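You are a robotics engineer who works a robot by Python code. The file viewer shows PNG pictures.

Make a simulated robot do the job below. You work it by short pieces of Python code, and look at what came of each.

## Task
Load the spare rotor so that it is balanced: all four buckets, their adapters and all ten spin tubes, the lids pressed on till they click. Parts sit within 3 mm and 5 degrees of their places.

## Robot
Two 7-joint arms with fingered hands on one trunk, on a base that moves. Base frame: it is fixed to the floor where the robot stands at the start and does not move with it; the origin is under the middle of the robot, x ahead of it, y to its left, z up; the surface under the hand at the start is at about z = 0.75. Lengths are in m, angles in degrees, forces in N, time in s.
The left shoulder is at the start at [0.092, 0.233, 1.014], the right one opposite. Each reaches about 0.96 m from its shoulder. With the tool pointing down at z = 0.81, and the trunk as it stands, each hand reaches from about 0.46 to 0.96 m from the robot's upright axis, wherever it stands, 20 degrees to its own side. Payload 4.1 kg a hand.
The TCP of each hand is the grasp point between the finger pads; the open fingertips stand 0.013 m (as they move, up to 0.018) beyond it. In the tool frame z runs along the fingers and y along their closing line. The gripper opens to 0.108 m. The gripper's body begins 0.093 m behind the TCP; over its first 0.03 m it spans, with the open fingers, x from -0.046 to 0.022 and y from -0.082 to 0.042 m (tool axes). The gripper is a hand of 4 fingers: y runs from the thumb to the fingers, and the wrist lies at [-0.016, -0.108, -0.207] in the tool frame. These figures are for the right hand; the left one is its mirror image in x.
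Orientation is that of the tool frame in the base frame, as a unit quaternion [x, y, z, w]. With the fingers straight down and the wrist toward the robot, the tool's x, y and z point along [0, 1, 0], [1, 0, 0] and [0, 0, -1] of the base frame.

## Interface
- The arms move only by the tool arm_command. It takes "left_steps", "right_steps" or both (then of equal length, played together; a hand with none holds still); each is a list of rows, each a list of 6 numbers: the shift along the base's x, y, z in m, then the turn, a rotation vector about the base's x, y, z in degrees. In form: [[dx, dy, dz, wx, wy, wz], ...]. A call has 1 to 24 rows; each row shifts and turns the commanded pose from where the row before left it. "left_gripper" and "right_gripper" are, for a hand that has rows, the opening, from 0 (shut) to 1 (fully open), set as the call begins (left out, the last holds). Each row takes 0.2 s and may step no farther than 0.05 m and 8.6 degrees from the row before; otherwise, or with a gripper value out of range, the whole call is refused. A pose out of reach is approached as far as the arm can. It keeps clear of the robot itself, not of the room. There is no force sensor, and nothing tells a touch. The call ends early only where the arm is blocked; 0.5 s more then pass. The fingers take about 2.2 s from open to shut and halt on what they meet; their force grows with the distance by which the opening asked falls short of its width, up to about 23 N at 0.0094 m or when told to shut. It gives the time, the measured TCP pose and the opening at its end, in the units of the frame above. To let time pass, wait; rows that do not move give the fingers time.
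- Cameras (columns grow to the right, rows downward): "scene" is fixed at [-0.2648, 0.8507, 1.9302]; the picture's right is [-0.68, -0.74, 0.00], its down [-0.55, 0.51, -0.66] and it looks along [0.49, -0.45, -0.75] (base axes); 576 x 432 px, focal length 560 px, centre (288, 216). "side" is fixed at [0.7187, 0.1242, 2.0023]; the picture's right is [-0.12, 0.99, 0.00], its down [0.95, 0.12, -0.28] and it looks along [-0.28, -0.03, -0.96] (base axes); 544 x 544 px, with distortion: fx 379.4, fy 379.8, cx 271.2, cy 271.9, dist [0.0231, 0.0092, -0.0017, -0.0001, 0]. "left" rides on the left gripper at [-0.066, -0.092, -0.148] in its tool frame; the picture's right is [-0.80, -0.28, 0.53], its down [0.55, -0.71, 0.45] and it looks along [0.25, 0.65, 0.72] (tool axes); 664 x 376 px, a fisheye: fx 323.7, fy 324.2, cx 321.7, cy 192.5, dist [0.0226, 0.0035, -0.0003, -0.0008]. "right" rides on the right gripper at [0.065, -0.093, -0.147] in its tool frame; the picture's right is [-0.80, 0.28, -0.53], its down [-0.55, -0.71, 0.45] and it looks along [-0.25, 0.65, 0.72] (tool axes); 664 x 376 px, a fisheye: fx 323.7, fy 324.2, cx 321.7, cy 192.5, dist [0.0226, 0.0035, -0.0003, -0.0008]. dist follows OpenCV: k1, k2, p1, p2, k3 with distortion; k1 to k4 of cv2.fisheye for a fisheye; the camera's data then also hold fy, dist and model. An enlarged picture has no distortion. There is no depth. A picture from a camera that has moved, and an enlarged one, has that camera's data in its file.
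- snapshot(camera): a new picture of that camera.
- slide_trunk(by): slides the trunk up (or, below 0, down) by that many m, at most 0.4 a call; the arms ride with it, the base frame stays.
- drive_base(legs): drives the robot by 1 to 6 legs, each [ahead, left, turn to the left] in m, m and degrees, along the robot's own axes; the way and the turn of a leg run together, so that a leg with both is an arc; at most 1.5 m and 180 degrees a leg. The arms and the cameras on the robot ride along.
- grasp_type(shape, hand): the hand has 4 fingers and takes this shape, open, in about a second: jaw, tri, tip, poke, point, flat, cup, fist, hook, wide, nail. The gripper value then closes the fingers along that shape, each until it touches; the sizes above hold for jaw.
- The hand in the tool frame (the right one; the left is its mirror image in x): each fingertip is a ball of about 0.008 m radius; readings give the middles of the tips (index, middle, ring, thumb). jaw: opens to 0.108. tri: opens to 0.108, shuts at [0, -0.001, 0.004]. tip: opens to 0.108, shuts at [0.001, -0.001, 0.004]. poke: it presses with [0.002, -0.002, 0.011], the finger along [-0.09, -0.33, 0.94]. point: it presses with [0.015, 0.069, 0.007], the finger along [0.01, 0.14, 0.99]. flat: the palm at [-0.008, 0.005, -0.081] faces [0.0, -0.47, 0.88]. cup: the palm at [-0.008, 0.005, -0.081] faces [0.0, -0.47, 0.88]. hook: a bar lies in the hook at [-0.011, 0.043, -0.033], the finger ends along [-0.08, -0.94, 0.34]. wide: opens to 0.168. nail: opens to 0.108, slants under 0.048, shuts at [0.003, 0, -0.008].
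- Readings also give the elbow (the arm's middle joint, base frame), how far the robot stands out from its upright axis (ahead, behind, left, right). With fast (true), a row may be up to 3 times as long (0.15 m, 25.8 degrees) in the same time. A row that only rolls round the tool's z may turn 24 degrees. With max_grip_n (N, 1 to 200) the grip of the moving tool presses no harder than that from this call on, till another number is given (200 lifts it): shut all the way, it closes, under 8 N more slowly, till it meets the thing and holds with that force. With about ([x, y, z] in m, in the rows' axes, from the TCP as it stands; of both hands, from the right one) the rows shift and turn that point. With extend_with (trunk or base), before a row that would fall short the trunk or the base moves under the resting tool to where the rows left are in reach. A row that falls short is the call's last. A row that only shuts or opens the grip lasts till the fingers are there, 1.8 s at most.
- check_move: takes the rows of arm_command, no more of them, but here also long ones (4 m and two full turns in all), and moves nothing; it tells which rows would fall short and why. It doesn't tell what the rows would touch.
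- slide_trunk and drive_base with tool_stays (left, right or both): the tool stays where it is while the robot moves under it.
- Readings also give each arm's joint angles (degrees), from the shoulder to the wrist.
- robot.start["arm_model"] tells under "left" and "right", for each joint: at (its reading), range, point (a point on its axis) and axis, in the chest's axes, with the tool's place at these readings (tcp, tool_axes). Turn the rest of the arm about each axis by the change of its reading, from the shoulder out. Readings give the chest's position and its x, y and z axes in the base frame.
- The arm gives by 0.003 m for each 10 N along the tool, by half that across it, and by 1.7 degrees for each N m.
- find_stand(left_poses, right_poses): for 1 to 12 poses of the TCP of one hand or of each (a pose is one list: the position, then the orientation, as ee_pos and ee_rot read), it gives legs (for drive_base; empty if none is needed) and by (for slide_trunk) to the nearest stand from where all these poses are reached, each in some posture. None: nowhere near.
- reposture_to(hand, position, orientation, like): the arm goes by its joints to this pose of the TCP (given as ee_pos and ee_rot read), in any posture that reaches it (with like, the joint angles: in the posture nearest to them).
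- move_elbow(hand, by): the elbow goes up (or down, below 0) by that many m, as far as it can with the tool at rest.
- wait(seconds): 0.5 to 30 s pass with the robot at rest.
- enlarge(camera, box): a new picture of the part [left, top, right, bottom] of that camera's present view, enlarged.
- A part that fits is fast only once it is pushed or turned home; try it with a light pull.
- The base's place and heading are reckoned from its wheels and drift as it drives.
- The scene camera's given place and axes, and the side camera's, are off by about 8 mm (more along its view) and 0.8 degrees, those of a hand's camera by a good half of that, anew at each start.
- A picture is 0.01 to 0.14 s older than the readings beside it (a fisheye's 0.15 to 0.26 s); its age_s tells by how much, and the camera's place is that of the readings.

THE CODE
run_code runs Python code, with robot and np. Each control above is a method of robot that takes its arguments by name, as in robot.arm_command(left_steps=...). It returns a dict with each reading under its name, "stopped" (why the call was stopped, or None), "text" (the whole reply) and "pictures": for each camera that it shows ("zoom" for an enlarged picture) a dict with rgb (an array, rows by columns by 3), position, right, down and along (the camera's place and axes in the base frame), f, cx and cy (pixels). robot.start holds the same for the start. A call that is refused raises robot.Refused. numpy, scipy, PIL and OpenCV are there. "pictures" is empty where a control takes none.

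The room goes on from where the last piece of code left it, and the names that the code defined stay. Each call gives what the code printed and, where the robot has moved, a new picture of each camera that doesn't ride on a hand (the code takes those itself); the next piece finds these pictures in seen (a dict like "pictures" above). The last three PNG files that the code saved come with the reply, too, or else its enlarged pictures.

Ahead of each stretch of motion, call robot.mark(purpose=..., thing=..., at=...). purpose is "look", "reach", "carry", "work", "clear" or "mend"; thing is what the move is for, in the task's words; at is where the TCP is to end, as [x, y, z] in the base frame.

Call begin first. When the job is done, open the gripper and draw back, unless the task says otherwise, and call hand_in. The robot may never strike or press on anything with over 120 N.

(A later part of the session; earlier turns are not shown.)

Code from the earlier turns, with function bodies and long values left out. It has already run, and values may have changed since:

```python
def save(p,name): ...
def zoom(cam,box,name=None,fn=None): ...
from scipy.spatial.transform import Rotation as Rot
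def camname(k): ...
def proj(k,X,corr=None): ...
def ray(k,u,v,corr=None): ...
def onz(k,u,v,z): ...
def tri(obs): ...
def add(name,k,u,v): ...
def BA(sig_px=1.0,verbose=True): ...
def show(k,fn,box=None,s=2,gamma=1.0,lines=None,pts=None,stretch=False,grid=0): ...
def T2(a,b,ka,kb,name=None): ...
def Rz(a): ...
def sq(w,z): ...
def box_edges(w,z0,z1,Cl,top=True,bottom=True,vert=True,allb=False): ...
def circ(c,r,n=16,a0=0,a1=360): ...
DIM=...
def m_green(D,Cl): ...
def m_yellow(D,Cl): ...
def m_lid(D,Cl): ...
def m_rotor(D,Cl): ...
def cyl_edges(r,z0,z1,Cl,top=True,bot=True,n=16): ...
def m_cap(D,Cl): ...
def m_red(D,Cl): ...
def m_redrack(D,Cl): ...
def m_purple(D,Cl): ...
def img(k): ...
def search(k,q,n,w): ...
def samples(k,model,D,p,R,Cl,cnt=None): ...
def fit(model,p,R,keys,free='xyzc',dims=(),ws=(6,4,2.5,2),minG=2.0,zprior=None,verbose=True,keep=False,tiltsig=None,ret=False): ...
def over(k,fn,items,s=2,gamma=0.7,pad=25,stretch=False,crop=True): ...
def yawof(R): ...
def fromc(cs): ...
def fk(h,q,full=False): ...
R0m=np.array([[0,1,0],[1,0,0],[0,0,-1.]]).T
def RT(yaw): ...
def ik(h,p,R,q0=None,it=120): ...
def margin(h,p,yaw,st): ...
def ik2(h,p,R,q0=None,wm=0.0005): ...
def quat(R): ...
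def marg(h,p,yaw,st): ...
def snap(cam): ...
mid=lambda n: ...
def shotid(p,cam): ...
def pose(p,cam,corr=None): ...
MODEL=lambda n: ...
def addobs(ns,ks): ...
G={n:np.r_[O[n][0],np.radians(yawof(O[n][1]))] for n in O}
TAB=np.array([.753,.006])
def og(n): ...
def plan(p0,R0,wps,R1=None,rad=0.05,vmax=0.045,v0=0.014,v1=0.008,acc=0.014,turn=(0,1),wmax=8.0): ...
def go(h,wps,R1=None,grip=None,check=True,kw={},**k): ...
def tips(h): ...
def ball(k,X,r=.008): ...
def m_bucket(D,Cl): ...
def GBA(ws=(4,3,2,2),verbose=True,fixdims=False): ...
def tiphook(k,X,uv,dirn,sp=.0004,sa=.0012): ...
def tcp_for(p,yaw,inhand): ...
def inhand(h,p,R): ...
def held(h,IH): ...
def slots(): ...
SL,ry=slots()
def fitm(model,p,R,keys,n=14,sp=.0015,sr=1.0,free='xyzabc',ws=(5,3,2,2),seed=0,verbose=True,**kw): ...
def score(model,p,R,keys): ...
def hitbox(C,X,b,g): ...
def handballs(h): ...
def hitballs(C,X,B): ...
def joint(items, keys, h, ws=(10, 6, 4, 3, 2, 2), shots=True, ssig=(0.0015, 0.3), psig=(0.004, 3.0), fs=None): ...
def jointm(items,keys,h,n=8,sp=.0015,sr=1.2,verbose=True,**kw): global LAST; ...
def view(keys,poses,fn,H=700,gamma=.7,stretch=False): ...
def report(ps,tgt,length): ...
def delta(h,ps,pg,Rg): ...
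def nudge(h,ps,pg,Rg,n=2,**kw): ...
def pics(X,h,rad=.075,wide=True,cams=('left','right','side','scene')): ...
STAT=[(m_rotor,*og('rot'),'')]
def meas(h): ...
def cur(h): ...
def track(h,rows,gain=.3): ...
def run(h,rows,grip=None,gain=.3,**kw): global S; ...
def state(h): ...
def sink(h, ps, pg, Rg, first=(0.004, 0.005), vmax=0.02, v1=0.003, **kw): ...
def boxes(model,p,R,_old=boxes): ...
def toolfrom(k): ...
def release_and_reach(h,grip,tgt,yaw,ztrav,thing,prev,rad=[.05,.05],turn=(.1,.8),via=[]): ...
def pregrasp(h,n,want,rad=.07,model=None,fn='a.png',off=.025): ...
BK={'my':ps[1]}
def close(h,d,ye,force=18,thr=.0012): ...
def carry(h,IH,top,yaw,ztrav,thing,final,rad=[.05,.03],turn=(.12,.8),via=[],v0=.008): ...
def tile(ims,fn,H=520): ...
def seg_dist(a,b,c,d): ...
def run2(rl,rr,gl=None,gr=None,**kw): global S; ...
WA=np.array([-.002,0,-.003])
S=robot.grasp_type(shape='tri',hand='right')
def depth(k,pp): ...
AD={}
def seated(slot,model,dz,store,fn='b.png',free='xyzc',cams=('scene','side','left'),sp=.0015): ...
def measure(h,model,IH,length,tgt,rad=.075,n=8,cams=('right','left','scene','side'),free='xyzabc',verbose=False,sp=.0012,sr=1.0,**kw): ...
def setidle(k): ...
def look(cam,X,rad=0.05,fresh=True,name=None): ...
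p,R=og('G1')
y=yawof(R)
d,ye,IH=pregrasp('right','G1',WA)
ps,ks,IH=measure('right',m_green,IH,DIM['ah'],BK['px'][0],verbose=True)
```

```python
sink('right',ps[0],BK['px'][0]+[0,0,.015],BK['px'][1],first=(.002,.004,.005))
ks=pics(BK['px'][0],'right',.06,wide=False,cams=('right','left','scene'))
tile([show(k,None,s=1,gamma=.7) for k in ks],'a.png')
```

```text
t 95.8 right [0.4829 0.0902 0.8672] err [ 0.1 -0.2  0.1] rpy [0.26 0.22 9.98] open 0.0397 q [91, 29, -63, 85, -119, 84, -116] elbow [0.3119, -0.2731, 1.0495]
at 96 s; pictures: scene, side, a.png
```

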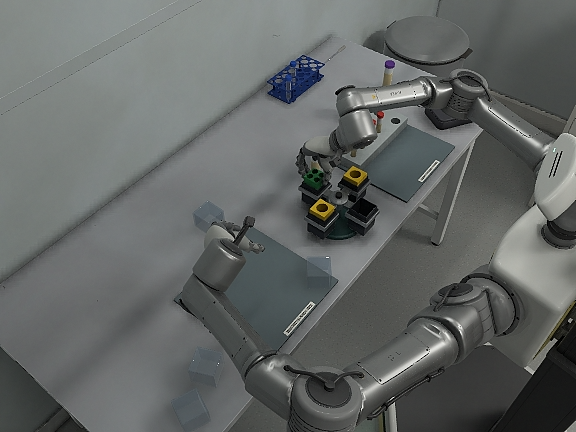

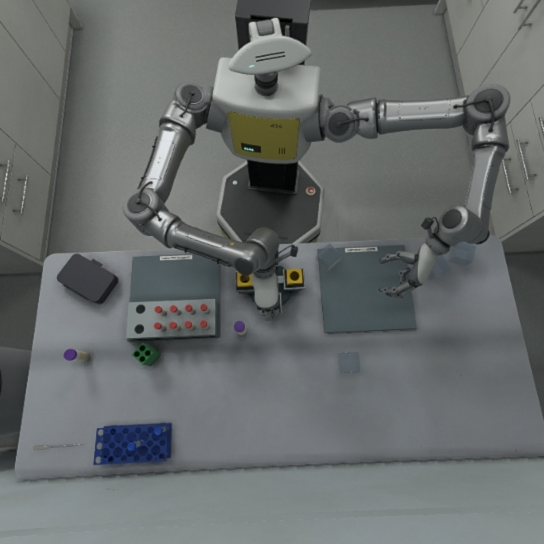

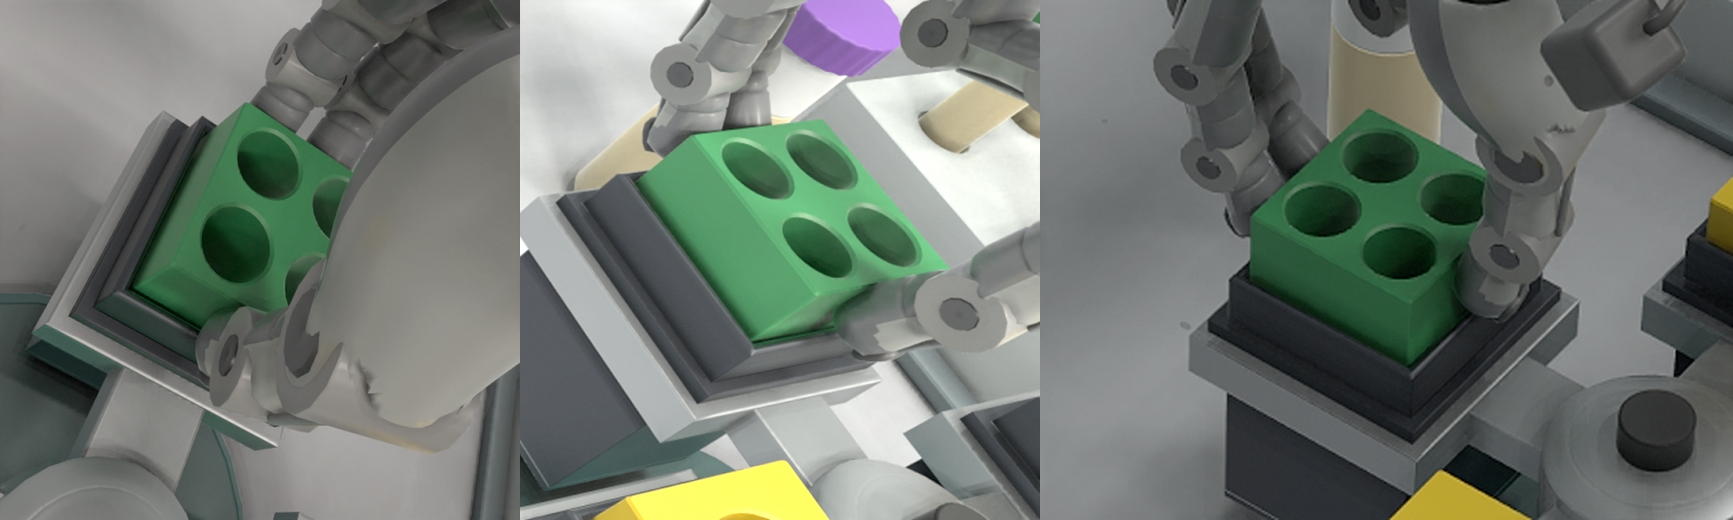

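```python
p,R=og('G2'); y=yawof(R)
release_and_reach('right',.56,tcp_for(p,y,WA)-[0,0,.002],y,.93,'green adapter','green adapter',turn=(.12,.75),rad=[.04,.03])
d,ye,IH=pregrasp('right','G2',WA)
seated('px',m_green,.0105,AD)
```

```text
t 100.6 right [ 0.6813 -0.2728  0.8327] err [ 1.4 -1.2 -0.3] rpy [  0.01   0.26 -32.77] open 0.0604 q [84, 45, -65, 52, -123, 77, -122] elbow [0.281, -0.387, 1.0357]
seen-model [ 2.   3.4 -4.8] in tool [-0.2 -2.4  0.5] yaw err -0.1
top-target [-0.2 -0.7 10.2] bottom-target [-0.2 -0.7 -9.8] rpy [0.   0.   9.74]
at 101 s; pictures: scene, side, a.png, b.png
```

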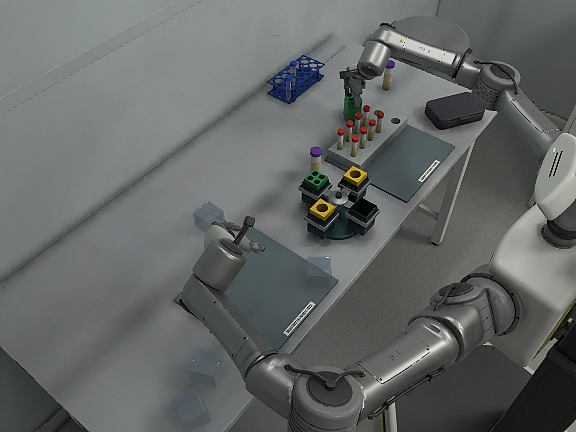

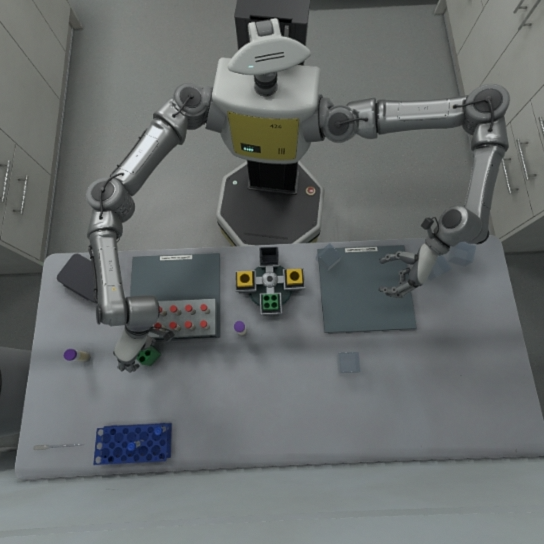

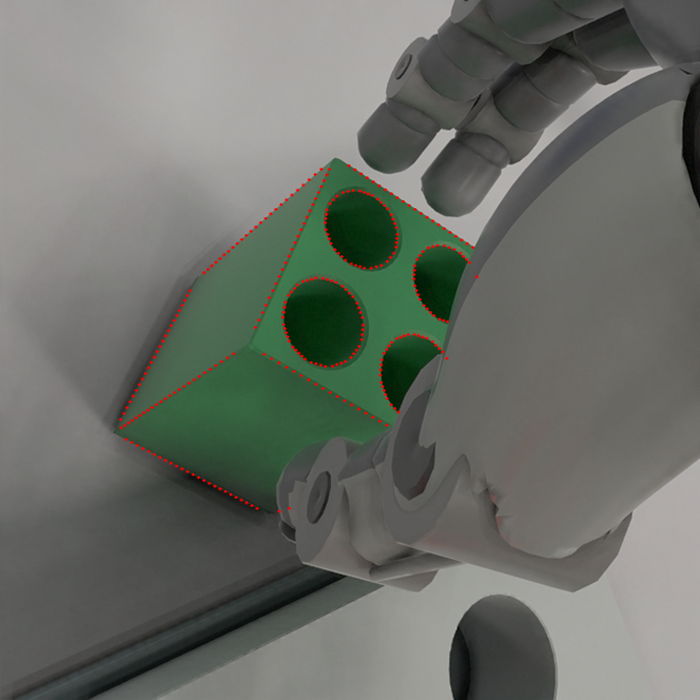

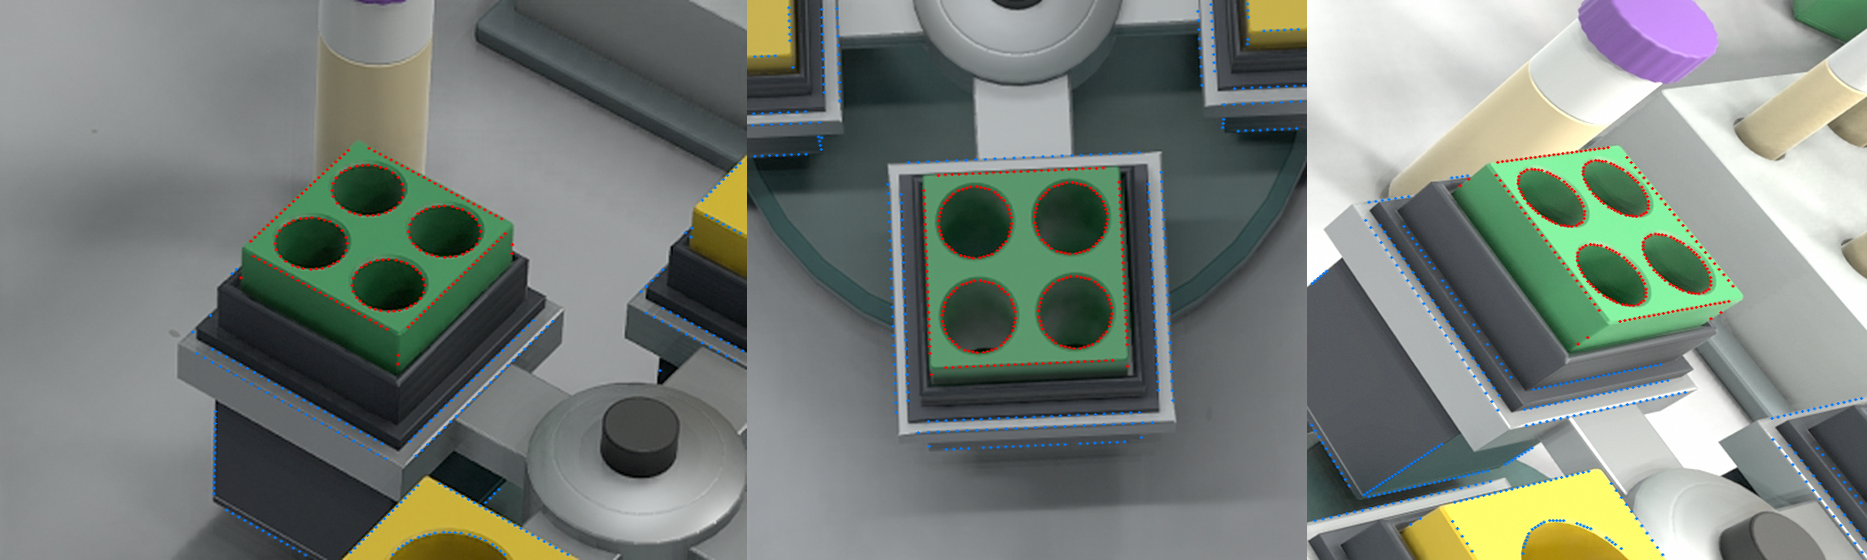

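```python
close('right',d*[.7,.7,.7],0,force=14)
IH=(np.array([-.001,-.0035,-.003]),R0m.T)
carry('right',IH,BK['mx'][0]+[0,.001,DIM['ah']+.005],ry,.985,'green adapter',BK['mx'][0]+[0,0,.013],rad=[.04,.02])
ps,ks,IH=measure('right',m_green,IH,DIM['ah'],BK['mx'][0],verbose=True)
view(ks[:2],ps,'a.png'); view(ks[2:4],ps,'b.png',600)
```

```text
t 102.0 right [ 0.68   -0.2712  0.8323] err [ 0.3 -0.8  1.2] rpy [  0.01   0.26 -32.77] open 0.0424 q [84, 45, -65, 52, -123, 77, -121] elbow [0.284, -0.3848, 1.0319]
t 105.9 right [0.3328 0.0665 0.9424] err [1.8 1.3 0.5] rpy [ 0.07 -0.09  9.82] open 0.0414 q [101, 35, -61, 109, -108, 96, -96] elbow [0.2961, -0.2928, 1.1255]
  score 0.720 [0.3306 0.0643 0.9478] [ 0.63 -1.09 10.24]
  score 0.720 [0.3306 0.0643 0.9478] [ 0.63 -1.09 10.24]
  score 0.720 [0.3306 0.0643 0.9478] [ 0.63 -1.09 10.24]
   [('r_139', 0, 0.75, 303), ('r_139', 1, 0.75, 138), ('r_139', 2, 0.71, 67), ('r_139', 3, 0.83, 133), ('r_139', 4, 0.79, 118), ('r_139', 6, 0.63, 84), ('r_139', 8, 0.69, 32), ('l_140', 0, 0.62, 335), ('l_140', 1, 0.8, 104), ('l_140', 3, 0.66, 77), ('l_140', 5, 0.73, 75), ('l_140', 7, 0.68, 129), ('sc_141', 0, 0.75, 277), ('sc_141', 1, 0.83, 119), ('sc_141', 2, 0.84, 15), ('sc_141', 3, 0.82, 77), ('sc_141', 4, 0.55, 31), ('sc_141', 5, 0.91, 19), ('sc_141', 6, 0.74, 58), ('sc_141', 7, 0.75, 23), ('sc_141', 8, 0.7, 19), ('si_142', 0, 0.54, 45), ('si_142', 1, 0.58, 86), ('si_142', 3, 0.81, 77), ('si_142', 4, 0.83, 6), ('si_142', 5, 0.84, 4), ('si_142', 6, 0.81, 34), ('si_142', 7, 0.87, 29), ('r_143', 0, 0.74, 288), ('r_143', 1, 0.7, 166), ('r_143', 2, 0.74, 87), ('r_143', 3, 0.8, 132), ('r_143', 4, 0.77, 116), ('r_143', 6, 0.67, 147), ('r_143', 8, 0.79, 105), ('l_144', 0, 0.85, 94), ('l_144', 1, 0.75, 253), ('l_144', 2, 0.69, 145), ('l_144', 3, 0.71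, 136), ('l_144', 4, 0.74, 153), ('l_144', 5, 0.74, 88), ('l_144', 6, 0.38, 137), ('l_144', 7, 0.64, 119), ('l_144', 8, 0.72, 155)]
   shots {'right': ([1.4, -1.5, -0.5], [-0.23, 0.03, -0.08]), 'left': ([0.0, -1.6, 0.5], [0.2, -0.02, 0.02])} sd [0.0001 0.0001 0.0001 0.0013 0.0011 0.0015]
top-target [ 2.8  1.6 91.3] bottom-target [4.2 2.8 7.9] rpy [ 0.63 -1.09 10.24]
  in hand [-0.8 -4.1 -5.2] true-cmd [3.  0.2 0.5]
at 106 s; pictures: scene, side, a.png, b.png
```

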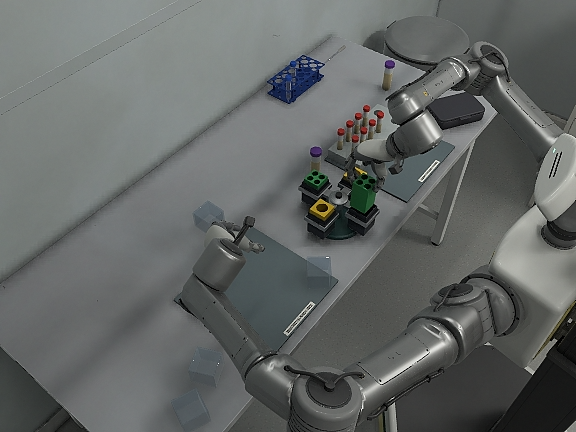

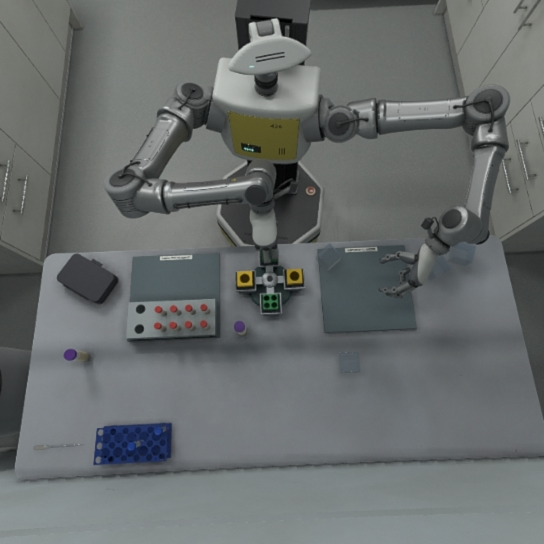

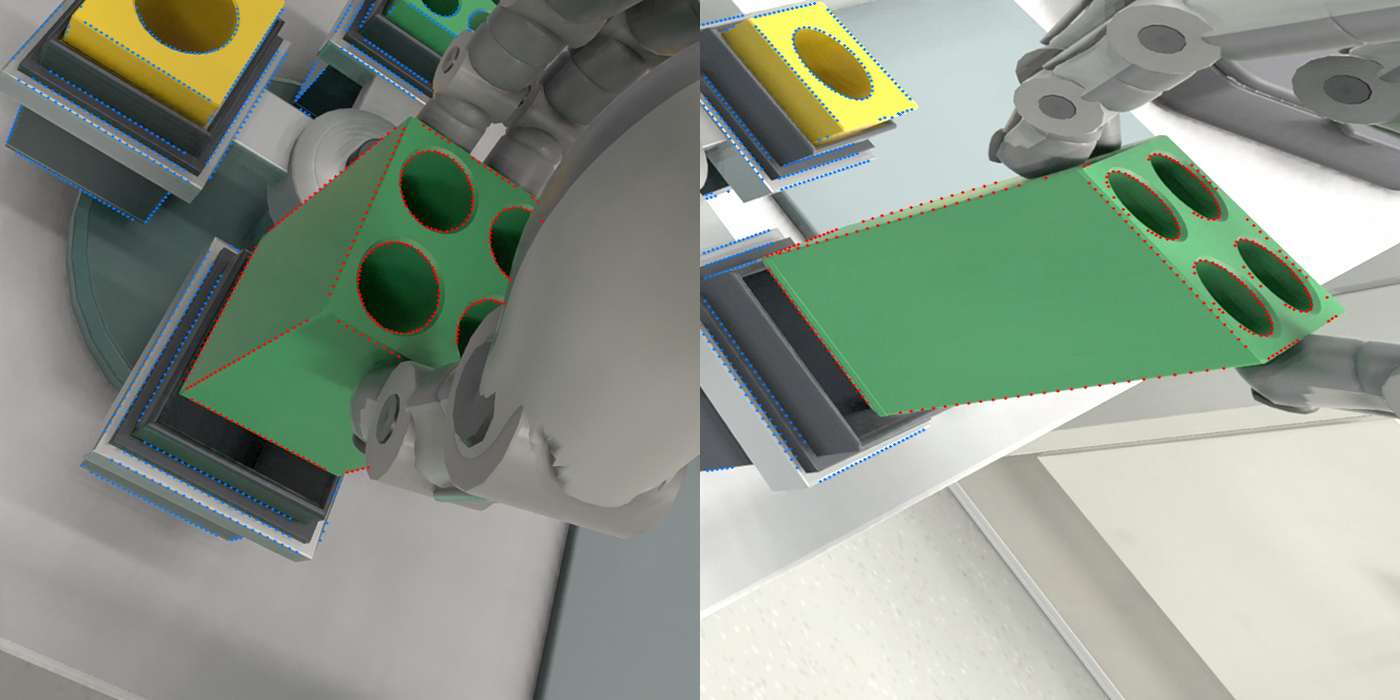

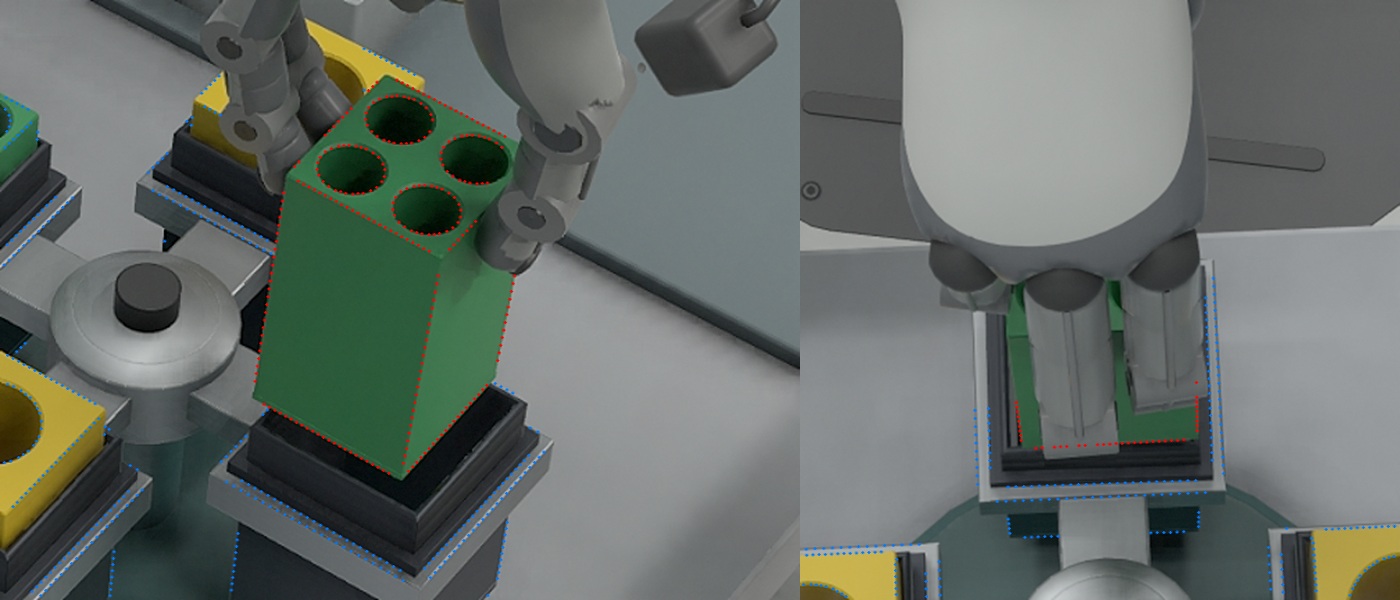

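```python
sink('right',ps[0],BK['mx'][0]+[0,0,.015],BK['mx'][1],first=(.002,.001,.003,.005))
ks=pics(BK['mx'][0],'right',.06,wide=False,cams=('right','left','scene'))
tile([show(k,None,s=1,gamma=.7) for k in ks],'a.png')
```

```text
t 108.2 right [0.3281 0.0648 0.8658] err [-0.6  1.   0.1] rpy [-0.68  0.62  9.01] open 0.0416 q [96, 33, -66, 113, -114, 94, -91] elbow [0.3037, -0.2911, 1.0854]
at 108 s; pictures: scene, side, a.png
```

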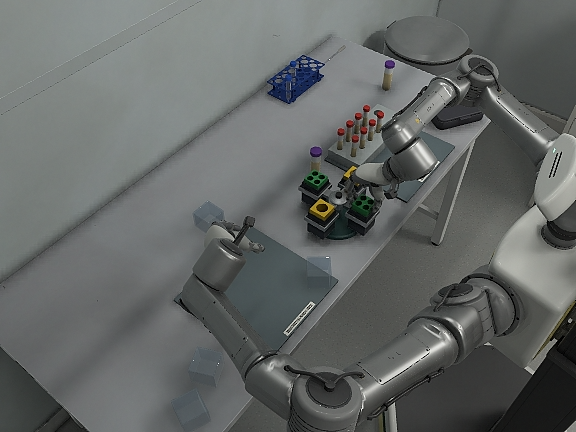

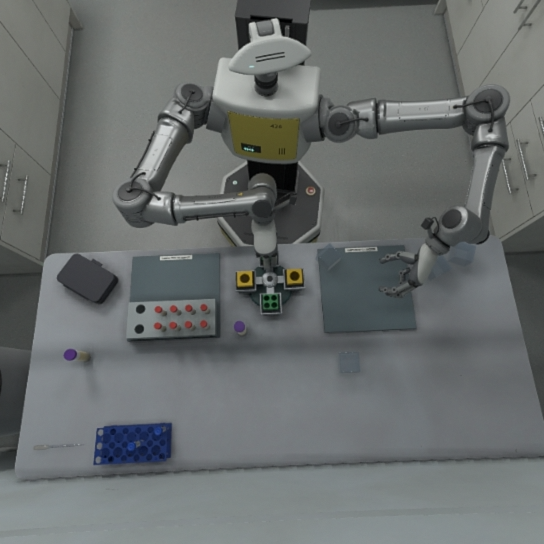

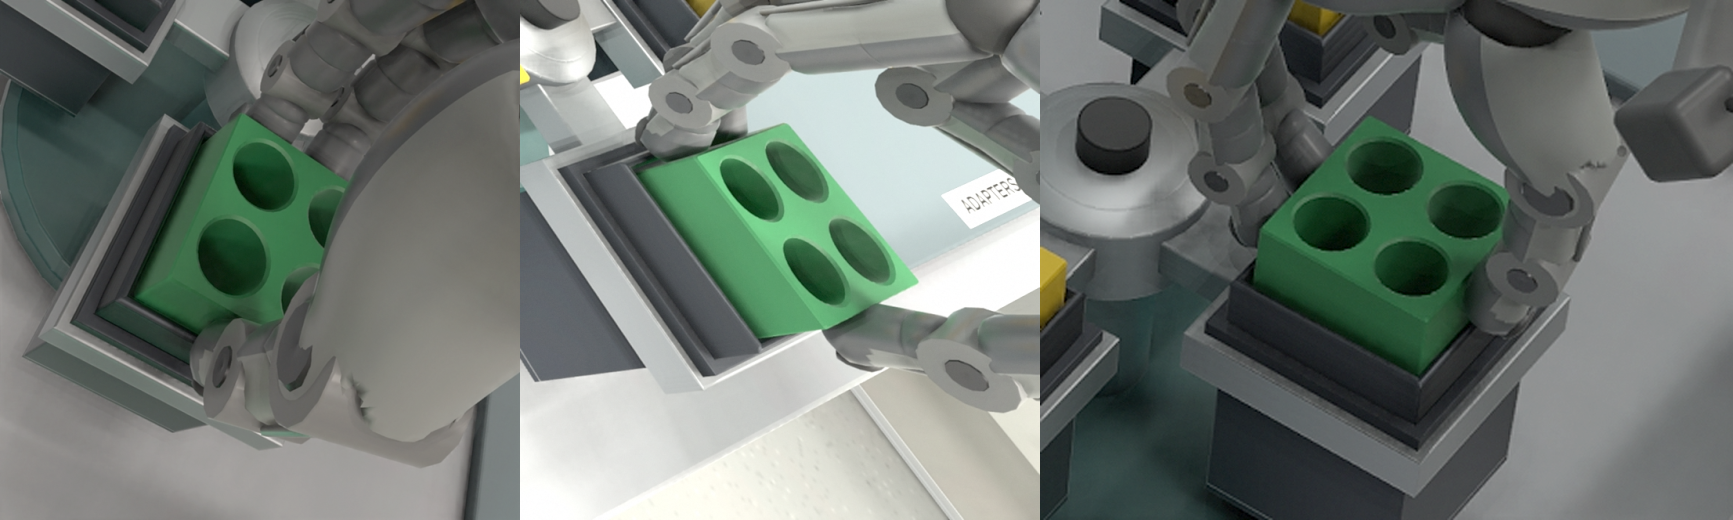

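```python
def boxes(model,p,R,_old=boxes):
    return _old(model,p,R)
WP=np.array([-.0005,0,-.002])
DIM['pl']=G['P1'][2]-TAB[0]; print(DIM['pl'])
p,R=og('P1'); y=0
release_and_reach('right',.54,tcp_for(p,y,WP)-[.001,.001,.002],y,.925,'purple spin tube','green adapter',turn=(.15,.8),rad=[.04,.03])
d,ye,IH=pregrasp('right','P1',WP,rad=.06,off=.03)
seated('mx',m_green,.0105,AD)
```

```text
0.1025670025396408
t 112.3 right [0.5651 0.0039 0.8508] err [ 1.5  0.5 -2.3] rpy [ 0.16 -0.    0.24] open 0.0589 q [91, 35, -69, 76, -117, 77, -118] elbow [0.3052, -0.3124, 1.057]
seen-model [ 0.   1.4 -1.5] in tool [ 1.5 -0.9 -1.7] yaw err -0.1
top-target [-0.2 -0.2 10.3] bottom-target [-0.2 -0.2 -9.7] rpy [0.   0.   8.91]
at 112 s; pictures: scene, side, a.png, b.png
```

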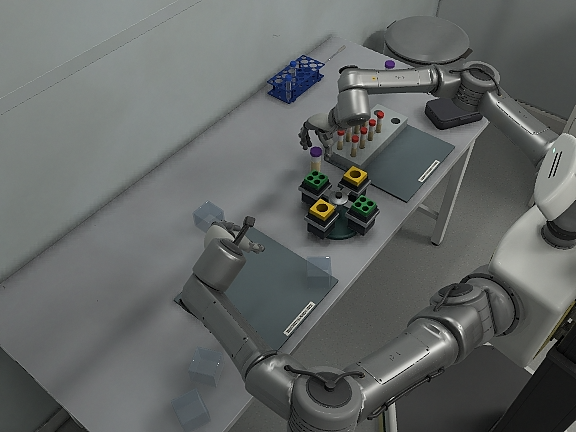

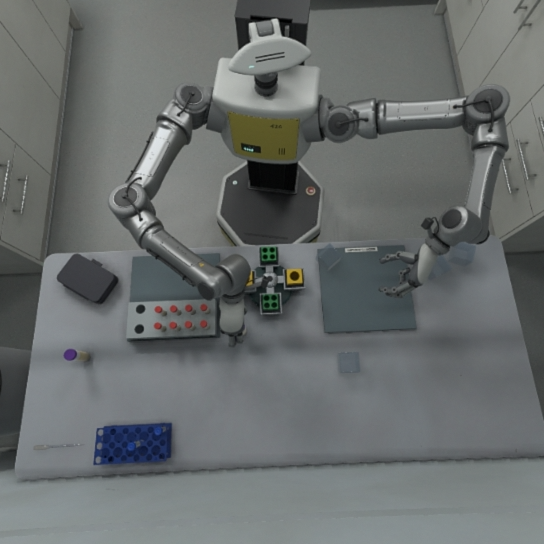

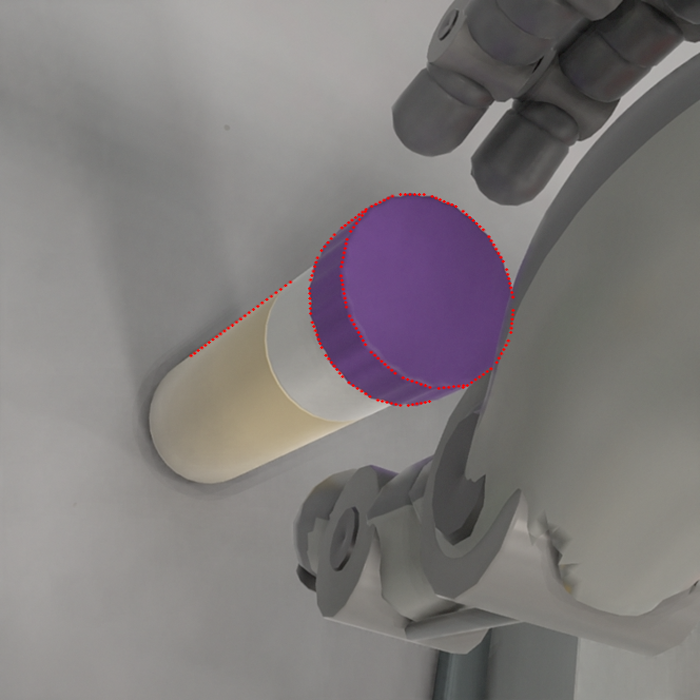

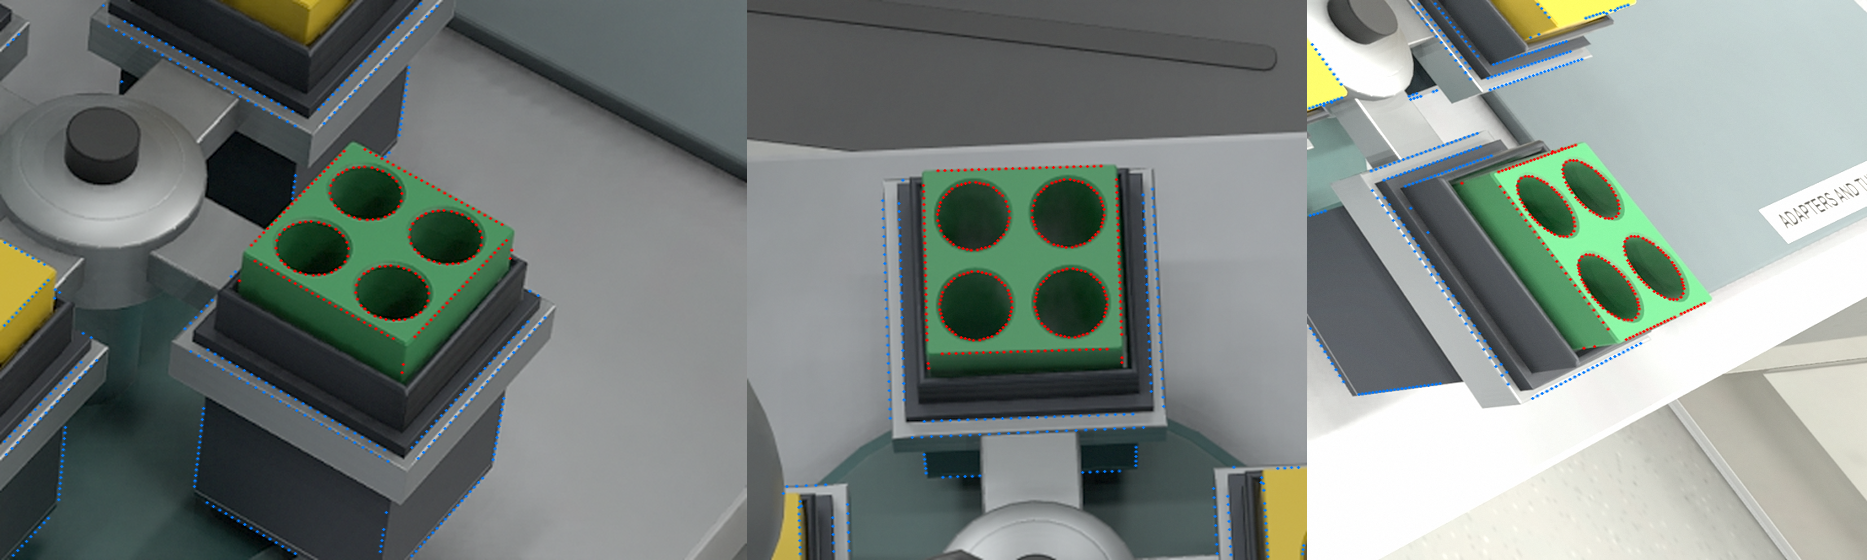

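```python
def m_purple(D,Cl): return cyl_edges(D['pr'],-D['ph'],0,Cl,n=24)+cyl_edges(D['ptr'],-D['pl']+.008,-.02,Cl,False,False)
close('right',d*[.9,.9,0],0,force=12); print(S['right_fingertips'])
IH=(np.array([0,-.002,-.002]),R0m.T)
carry('right',IH,AD['py'][0]+[-.001,0,DIM['pl']+.005],0,1.0,'purple spin tube',AD['py'][0]+[0,0,.022],rad=[.04,.02])
ps,ks,IH=measure('right',m_purple,IH,DIM['pl'],AD['py'][0],verbose=True,free='xyzab',n=10,sr=1.5)
view(ks[:2],ps,'a.png'); view(ks[2:4],ps,'b.png',600)
```

```text
t 113.7 right [0.563  0.0067 0.8538] err [-0.2  1.   1. ] rpy [ 0.16 -0.    0.24] open 0.0277 q [91, 35, -69, 76, -117, 77, -118] elbow [0.304, -0.3108, 1.0575]
[[0.0083, 0.0191, 0.0047], [-0.0097, 0.0196, 0.0041], [-0.0275, -0.0071, -0.0608], [-0.0022, -0.0257, 0.0031]]
t 116.4 right [0.3919 0.1512 0.9714] err [ 0.4  0.1 -1.2] rpy [-0.32  0.16 -0.32] open 0.0269 q [108, 22, -65, 84, -109, 97, -98] elbow [0.2888, -0.1952, 1.1484]
  score 0.700 [0.3915 0.1486 0.9763] [ 0.65 -1.05 -0.59]
  score 0.700 [0.3915 0.1486 0.9763] [ 0.65 -1.05 -0.59]
  score 0.700 [0.3915 0.1486 0.9763] [ 0.65 -1.05 -0.6 ]
   [('r_152', 0, 0.74, 95), ('r_152', 1, 0.71, 121), ('r_152', 2, 0.77, 5), ('r_152', 3, 0.76, 60), ('r_152', 4, 0.74, 101), ('r_152', 5, 0.77, 85), ('r_152', 6, 0.64, 103), ('r_152', 7, 0.76, 20), ('r_152', 9, 0.79, 70), ('l_153', 0, 0.78, 138), ('l_153', 1, 0.78, 169), ('l_153', 2, 0.62, 122), ('l_153', 3, 0.62, 117), ('l_153', 4, 0.72, 81), ('l_153', 5, 0.78, 66), ('l_153', 6, 0.45, 111), ('l_153', 7, 0.48, 52), ('l_153', 8, 0.69, 200), ('l_153', 9, 0.67, 236), ('sc_154', 0, 0.46, 64), ('sc_154', 1, 0.77, 136), ('sc_154', 2, 0.76, 53), ('sc_154', 3, 0.62, 34), ('sc_154', 4, 0.67, 49), ('sc_154', 5, 0.86, 43), ('sc_154', 6, 0.67, 91), ('sc_154', 7, 0.76, 118), ('sc_154',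 8, 0.6, 54), ('sc_154', 9, 0.75, 92), ('si_155', 1, 0.64, 106), ('si_155', 3, 0.65, 46), ('si_155', 4, 0.59, 78), ('si_155', 6, 0.61, 39), ('si_155', 8, 0.61, 30), ('si_155', 9, 0.75, 108), ('r_156', 0, 0.73, 86), ('r_156', 1, 0.72, 130), ('r_156', 2, 0.82, 5), ('r_156', 3, 0.76, 91), ('r_156', 4, 0.77, 101), ('r_156', 5, 0.76, 78), ('r_156', 6, 0.65, 99), ('r_156', 7, 0.81, 41), ('r_156', 9, 0.8, 149), ('l_157', 0, 0.82, 117), ('l_157', 1, 0.73, 219), ('l_157', 2, 0.69, 145), ('l_157', 3, 0.61, 141), ('l_157', 4, 0.72, 153), ('l_157', 5, 0.8, 55), ('l_157', 6, 0.49, 93), ('l_157', 7, 0.51, 42), ('l_157', 8, 0.76, 155), ('l_157', 9, 0.69, 204)]
   shots {'left': ([0.9, -1.0, 0.9], [0.17, 0.16, -0.02]), 'right': ([0.7, -2.2, 1.8], [-0.01, 0.0, -0.12])} sd [0.0001 0.0001 0.0001 0.0015 0.0014 0.0002]
top-target [  1.   -2.6 109.3] bottom-target [ 2.9 -1.4  6.7] rpy [ 0.65 -1.05 -0.59]
  in hand [ 0.2 -3.  -3.6] true-cmd [ 2.9 -2.9  0.4]
at 116 s; pictures: scene, side, a.png, b.png
```

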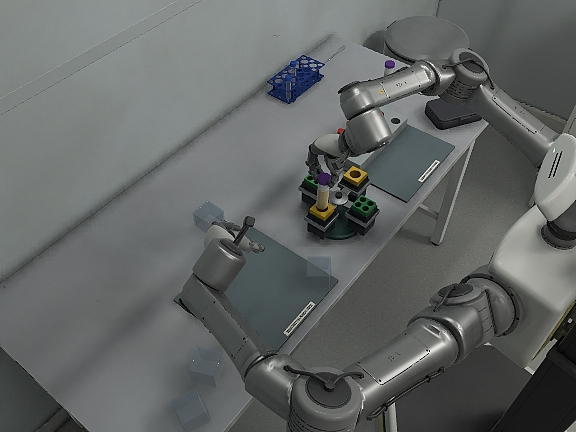

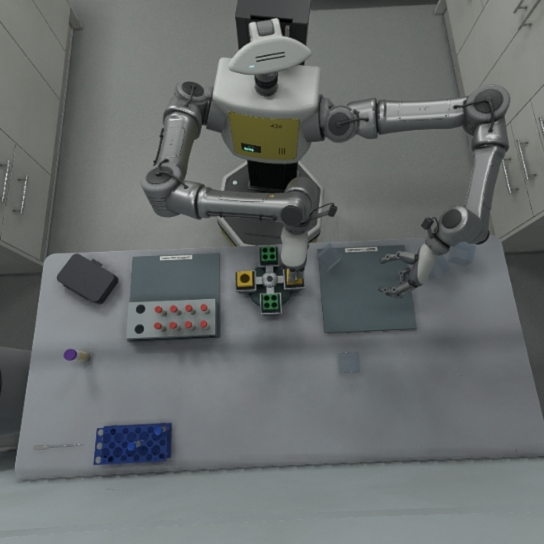

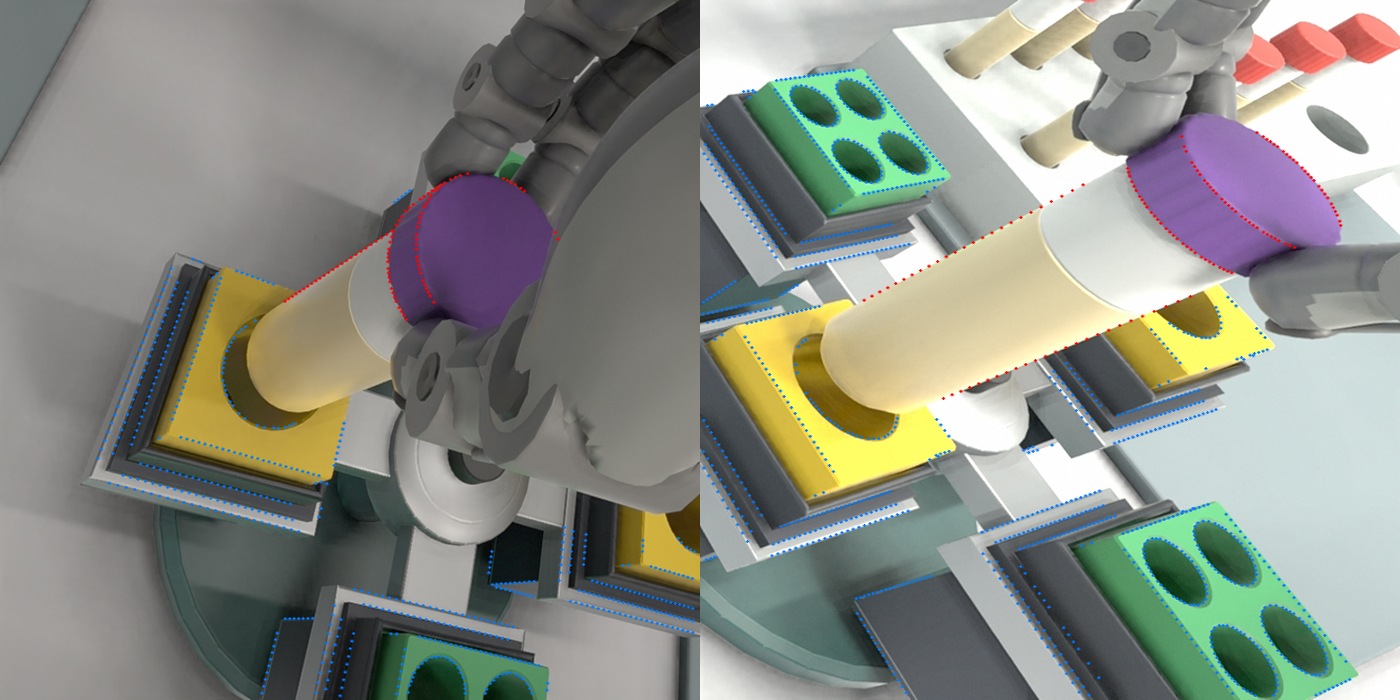

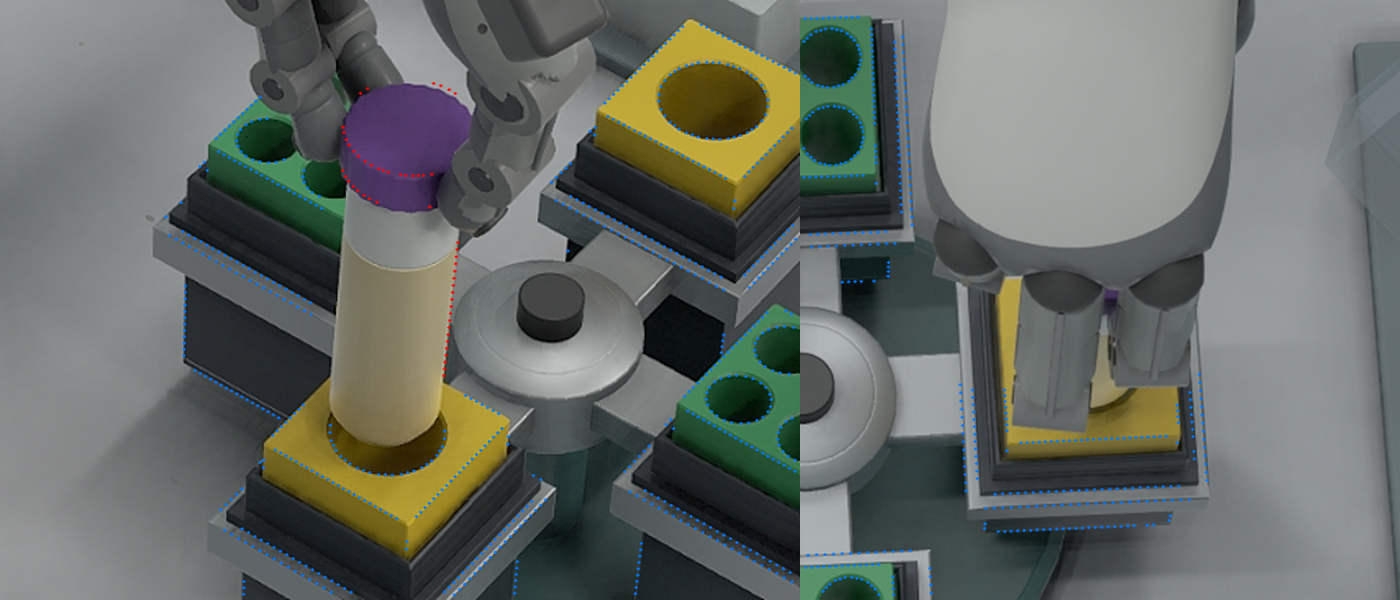

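```python
_boxes=boxes; _hitbox=hitbox
def boxes(model,p,R):
    nm=model.__name__; D=DIM
    if nm in('m_red','m_redrack','m_cap'): return [('c',p,R,D['cr'],-D['ch'],0),('c',p,R,D['tr'],-D['tl'],0)]
    if nm in('m_purple','m_pcap'): return [('c',p,R,D['pr'],-D['ph'],0),('c',p,R,D['ptr'],-D['pl'],0)]
    return _boxes(model,p,R)
def hitbox(C,X,b,g):
    if not isinstance(b[0],str): return _hitbox(C,X,b,g)
    _,p,R,r,z0,z1=b; g=max(g,-.0007); r+=g; z0-=g; z1+=g
    o=R.T@(C-p); d=(X-C)@R; a=(d[:,:2]**2).sum(1)+1e-12; bb=d[:,:2]@o[:2]; c=o[:2]@o[:2]-r*r; disc=bb*bb-a*c; s=np.sqrt(np.maximum(disc,0))
    dz=np.where(np.abs(d[:,2])<1e-9,1e-9,d[:,2]); ta,tb=(z0-o[2])/dz,(z1-o[2])/dz
    t0=np.maximum((-bb-s)/a,np.minimum(ta,tb)); t1=np.minimum((-bb+s)/a,np.maximum(ta,tb))
    return (disc>0)&(t0<t1)&(t0<1-(2.5*max(g,0)+.0005)/np.linalg.norm(d,axis=1))
def m_purple(D,Cl): return cyl_edges(D['pr'],-D['ph'],0,Cl,n=24)+cyl_edges(D['ptr'],-D['pl']+.006,-.014,Cl,False,False)
for ptr in(.0138,.0141,.0144):
    DIM['ptr']=ptr
    P_,sc,_,_=joint([(m_purple,*ps[0],'xyzab')]+STAT,ks,'right',ws=(4,3,2)); print(ptr,[(k,round(s/t,2)) for k,i,s,t in sc if i==0]); report(P_[0],AD['py'][0],DIM['pl'])
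```

```text
0.0138 [('r_152', 0.62), ('l_153', 0.59), ('sc_154', 0.4), ('r_156', 0.61), ('l_157', 0.65)]
top-target [  1.   -2.4 109.5] bottom-target [ 3.  -0.6  6.9] rpy [ 1.04 -1.13 -0.6 ]
0.0141 [('r_152', 0.66), ('l_153', 0.63), ('sc_154', 0.41), ('r_156', 0.65), ('l_157', 0.68)]
top-target [  0.9  -2.4 109.5] bottom-target [ 2.5 -0.8  6.9] rpy [ 0.94 -0.92 -0.59]
0.0144 [('r_152', 0.74), ('l_153', 0.77), ('sc_154', 0.56), ('r_156', 0.74), ('l_157', 0.82)]
top-target [  1.   -2.6 109.3] bottom-target [ 2.8 -1.3  6.8] rpy [ 0.74 -1.02 -0.59]
at 116 s; pictures: none, as the robot has not moved
```

```python
def upright(R):
    z=R[:,2]; ax=np.cross(z,[0,0,1]); return Rot.from_rotvec(ax).as_matrix()@R
DIM['ptr']=.0144
sink('right',P_[0],AD['py'][0]+[0,0,.0245],upright(P_[0][1]),first=(.002,.002,.004,.005))
ks=pics(AD['py'][0]+[0,0,.01],'right',.055,wide=False,cams=('right','left','scene'))
tile([show(k,None,s=1,gamma=.7) for k in ks],'a.png')
```

```text
t 118.7 right [0.3889 0.1532 0.8868] err [-1.6 -0.6 -0.6] rpy [-0.73  1.21 -0.49] open 0.027 q [102, 20, -69, 88, -114, 94, -92] elbow [0.302, -0.1932, 1.1057]
at 119 s; pictures: scene, side, a.png
```

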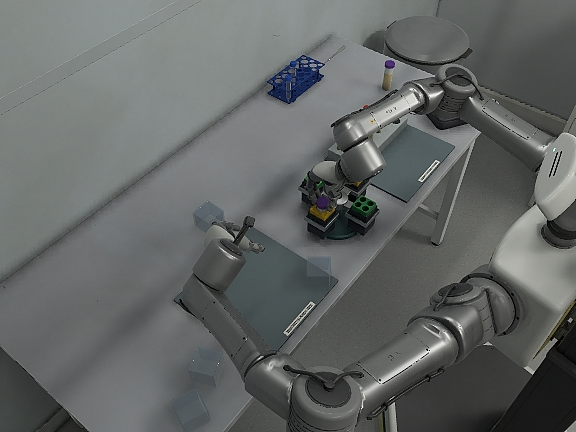

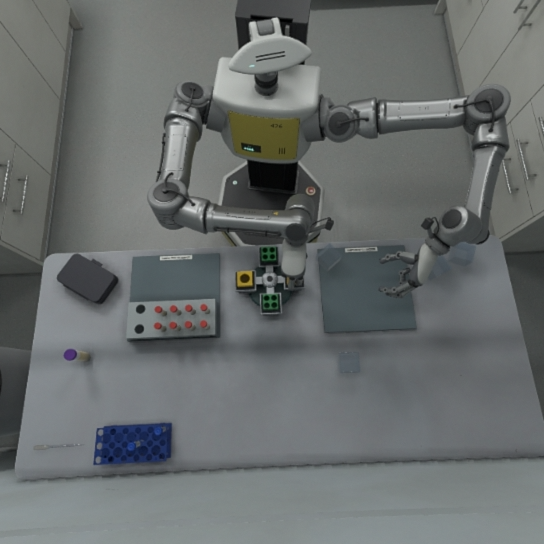

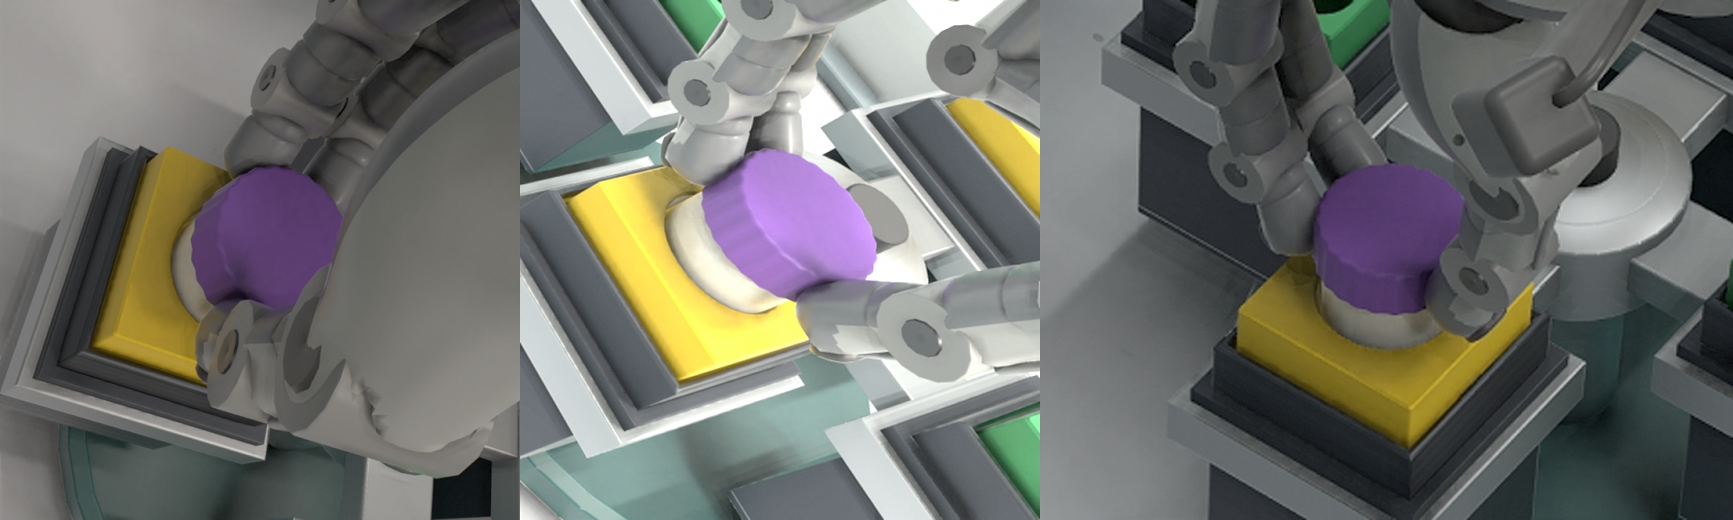

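```python
TU={}
p,R=og('P2'); y=-22
tgt=tcp_for(p,y,WP)-[.001,0,.003]; t,_=cur('right')
robot.mark(purpose='clear',thing='purple spin tube',at=[float(t[0]),float(t[1]),.94])
run('right',[[0]*6],.52)
robot.mark(purpose='reach',thing='purple spin tube',at=[*map(float,tgt)])
go('right',[np.r_[t[:2],.945],np.r_[tgt[:2],.91],tgt],y,rad=[.035,.025],turn=(.12,.8),v0=.012,v1=.006)
d,ye,IH=pregrasp('right','P2',WP,rad=.06,off=.03)
def m_pcap(D,Cl): return cyl_edges(D['pr'],-D['ph'],0,Cl,n=24)
seated('py',m_pcap,.033,TU,free='xyz'); print(TU['py'][0]-AD['py'][0])
```

```text
t 125.5 right [ 0.7079 -0.4772  0.8509] err [ 0.9 -0.1 -1.2] rpy [  0.     0.   -21.76] open 0.0557 q [82, 50, -62, 22, -104, 60, -169] elbow [0.2666, -0.4176, 1.0349]
seen-model [ 3.3  0.1 -1.2] in tool [-0.7  0.3 -4.3] yaw err 36.2
top-target [ 0.7  0.4 33.5] bottom-target [ 0.7  0.4 13.5] rpy [0.   0.   9.72]
[ 0.0004 -0.0003  0.023 ]
at 126 s; pictures: scene, side, a.png, b.png
```

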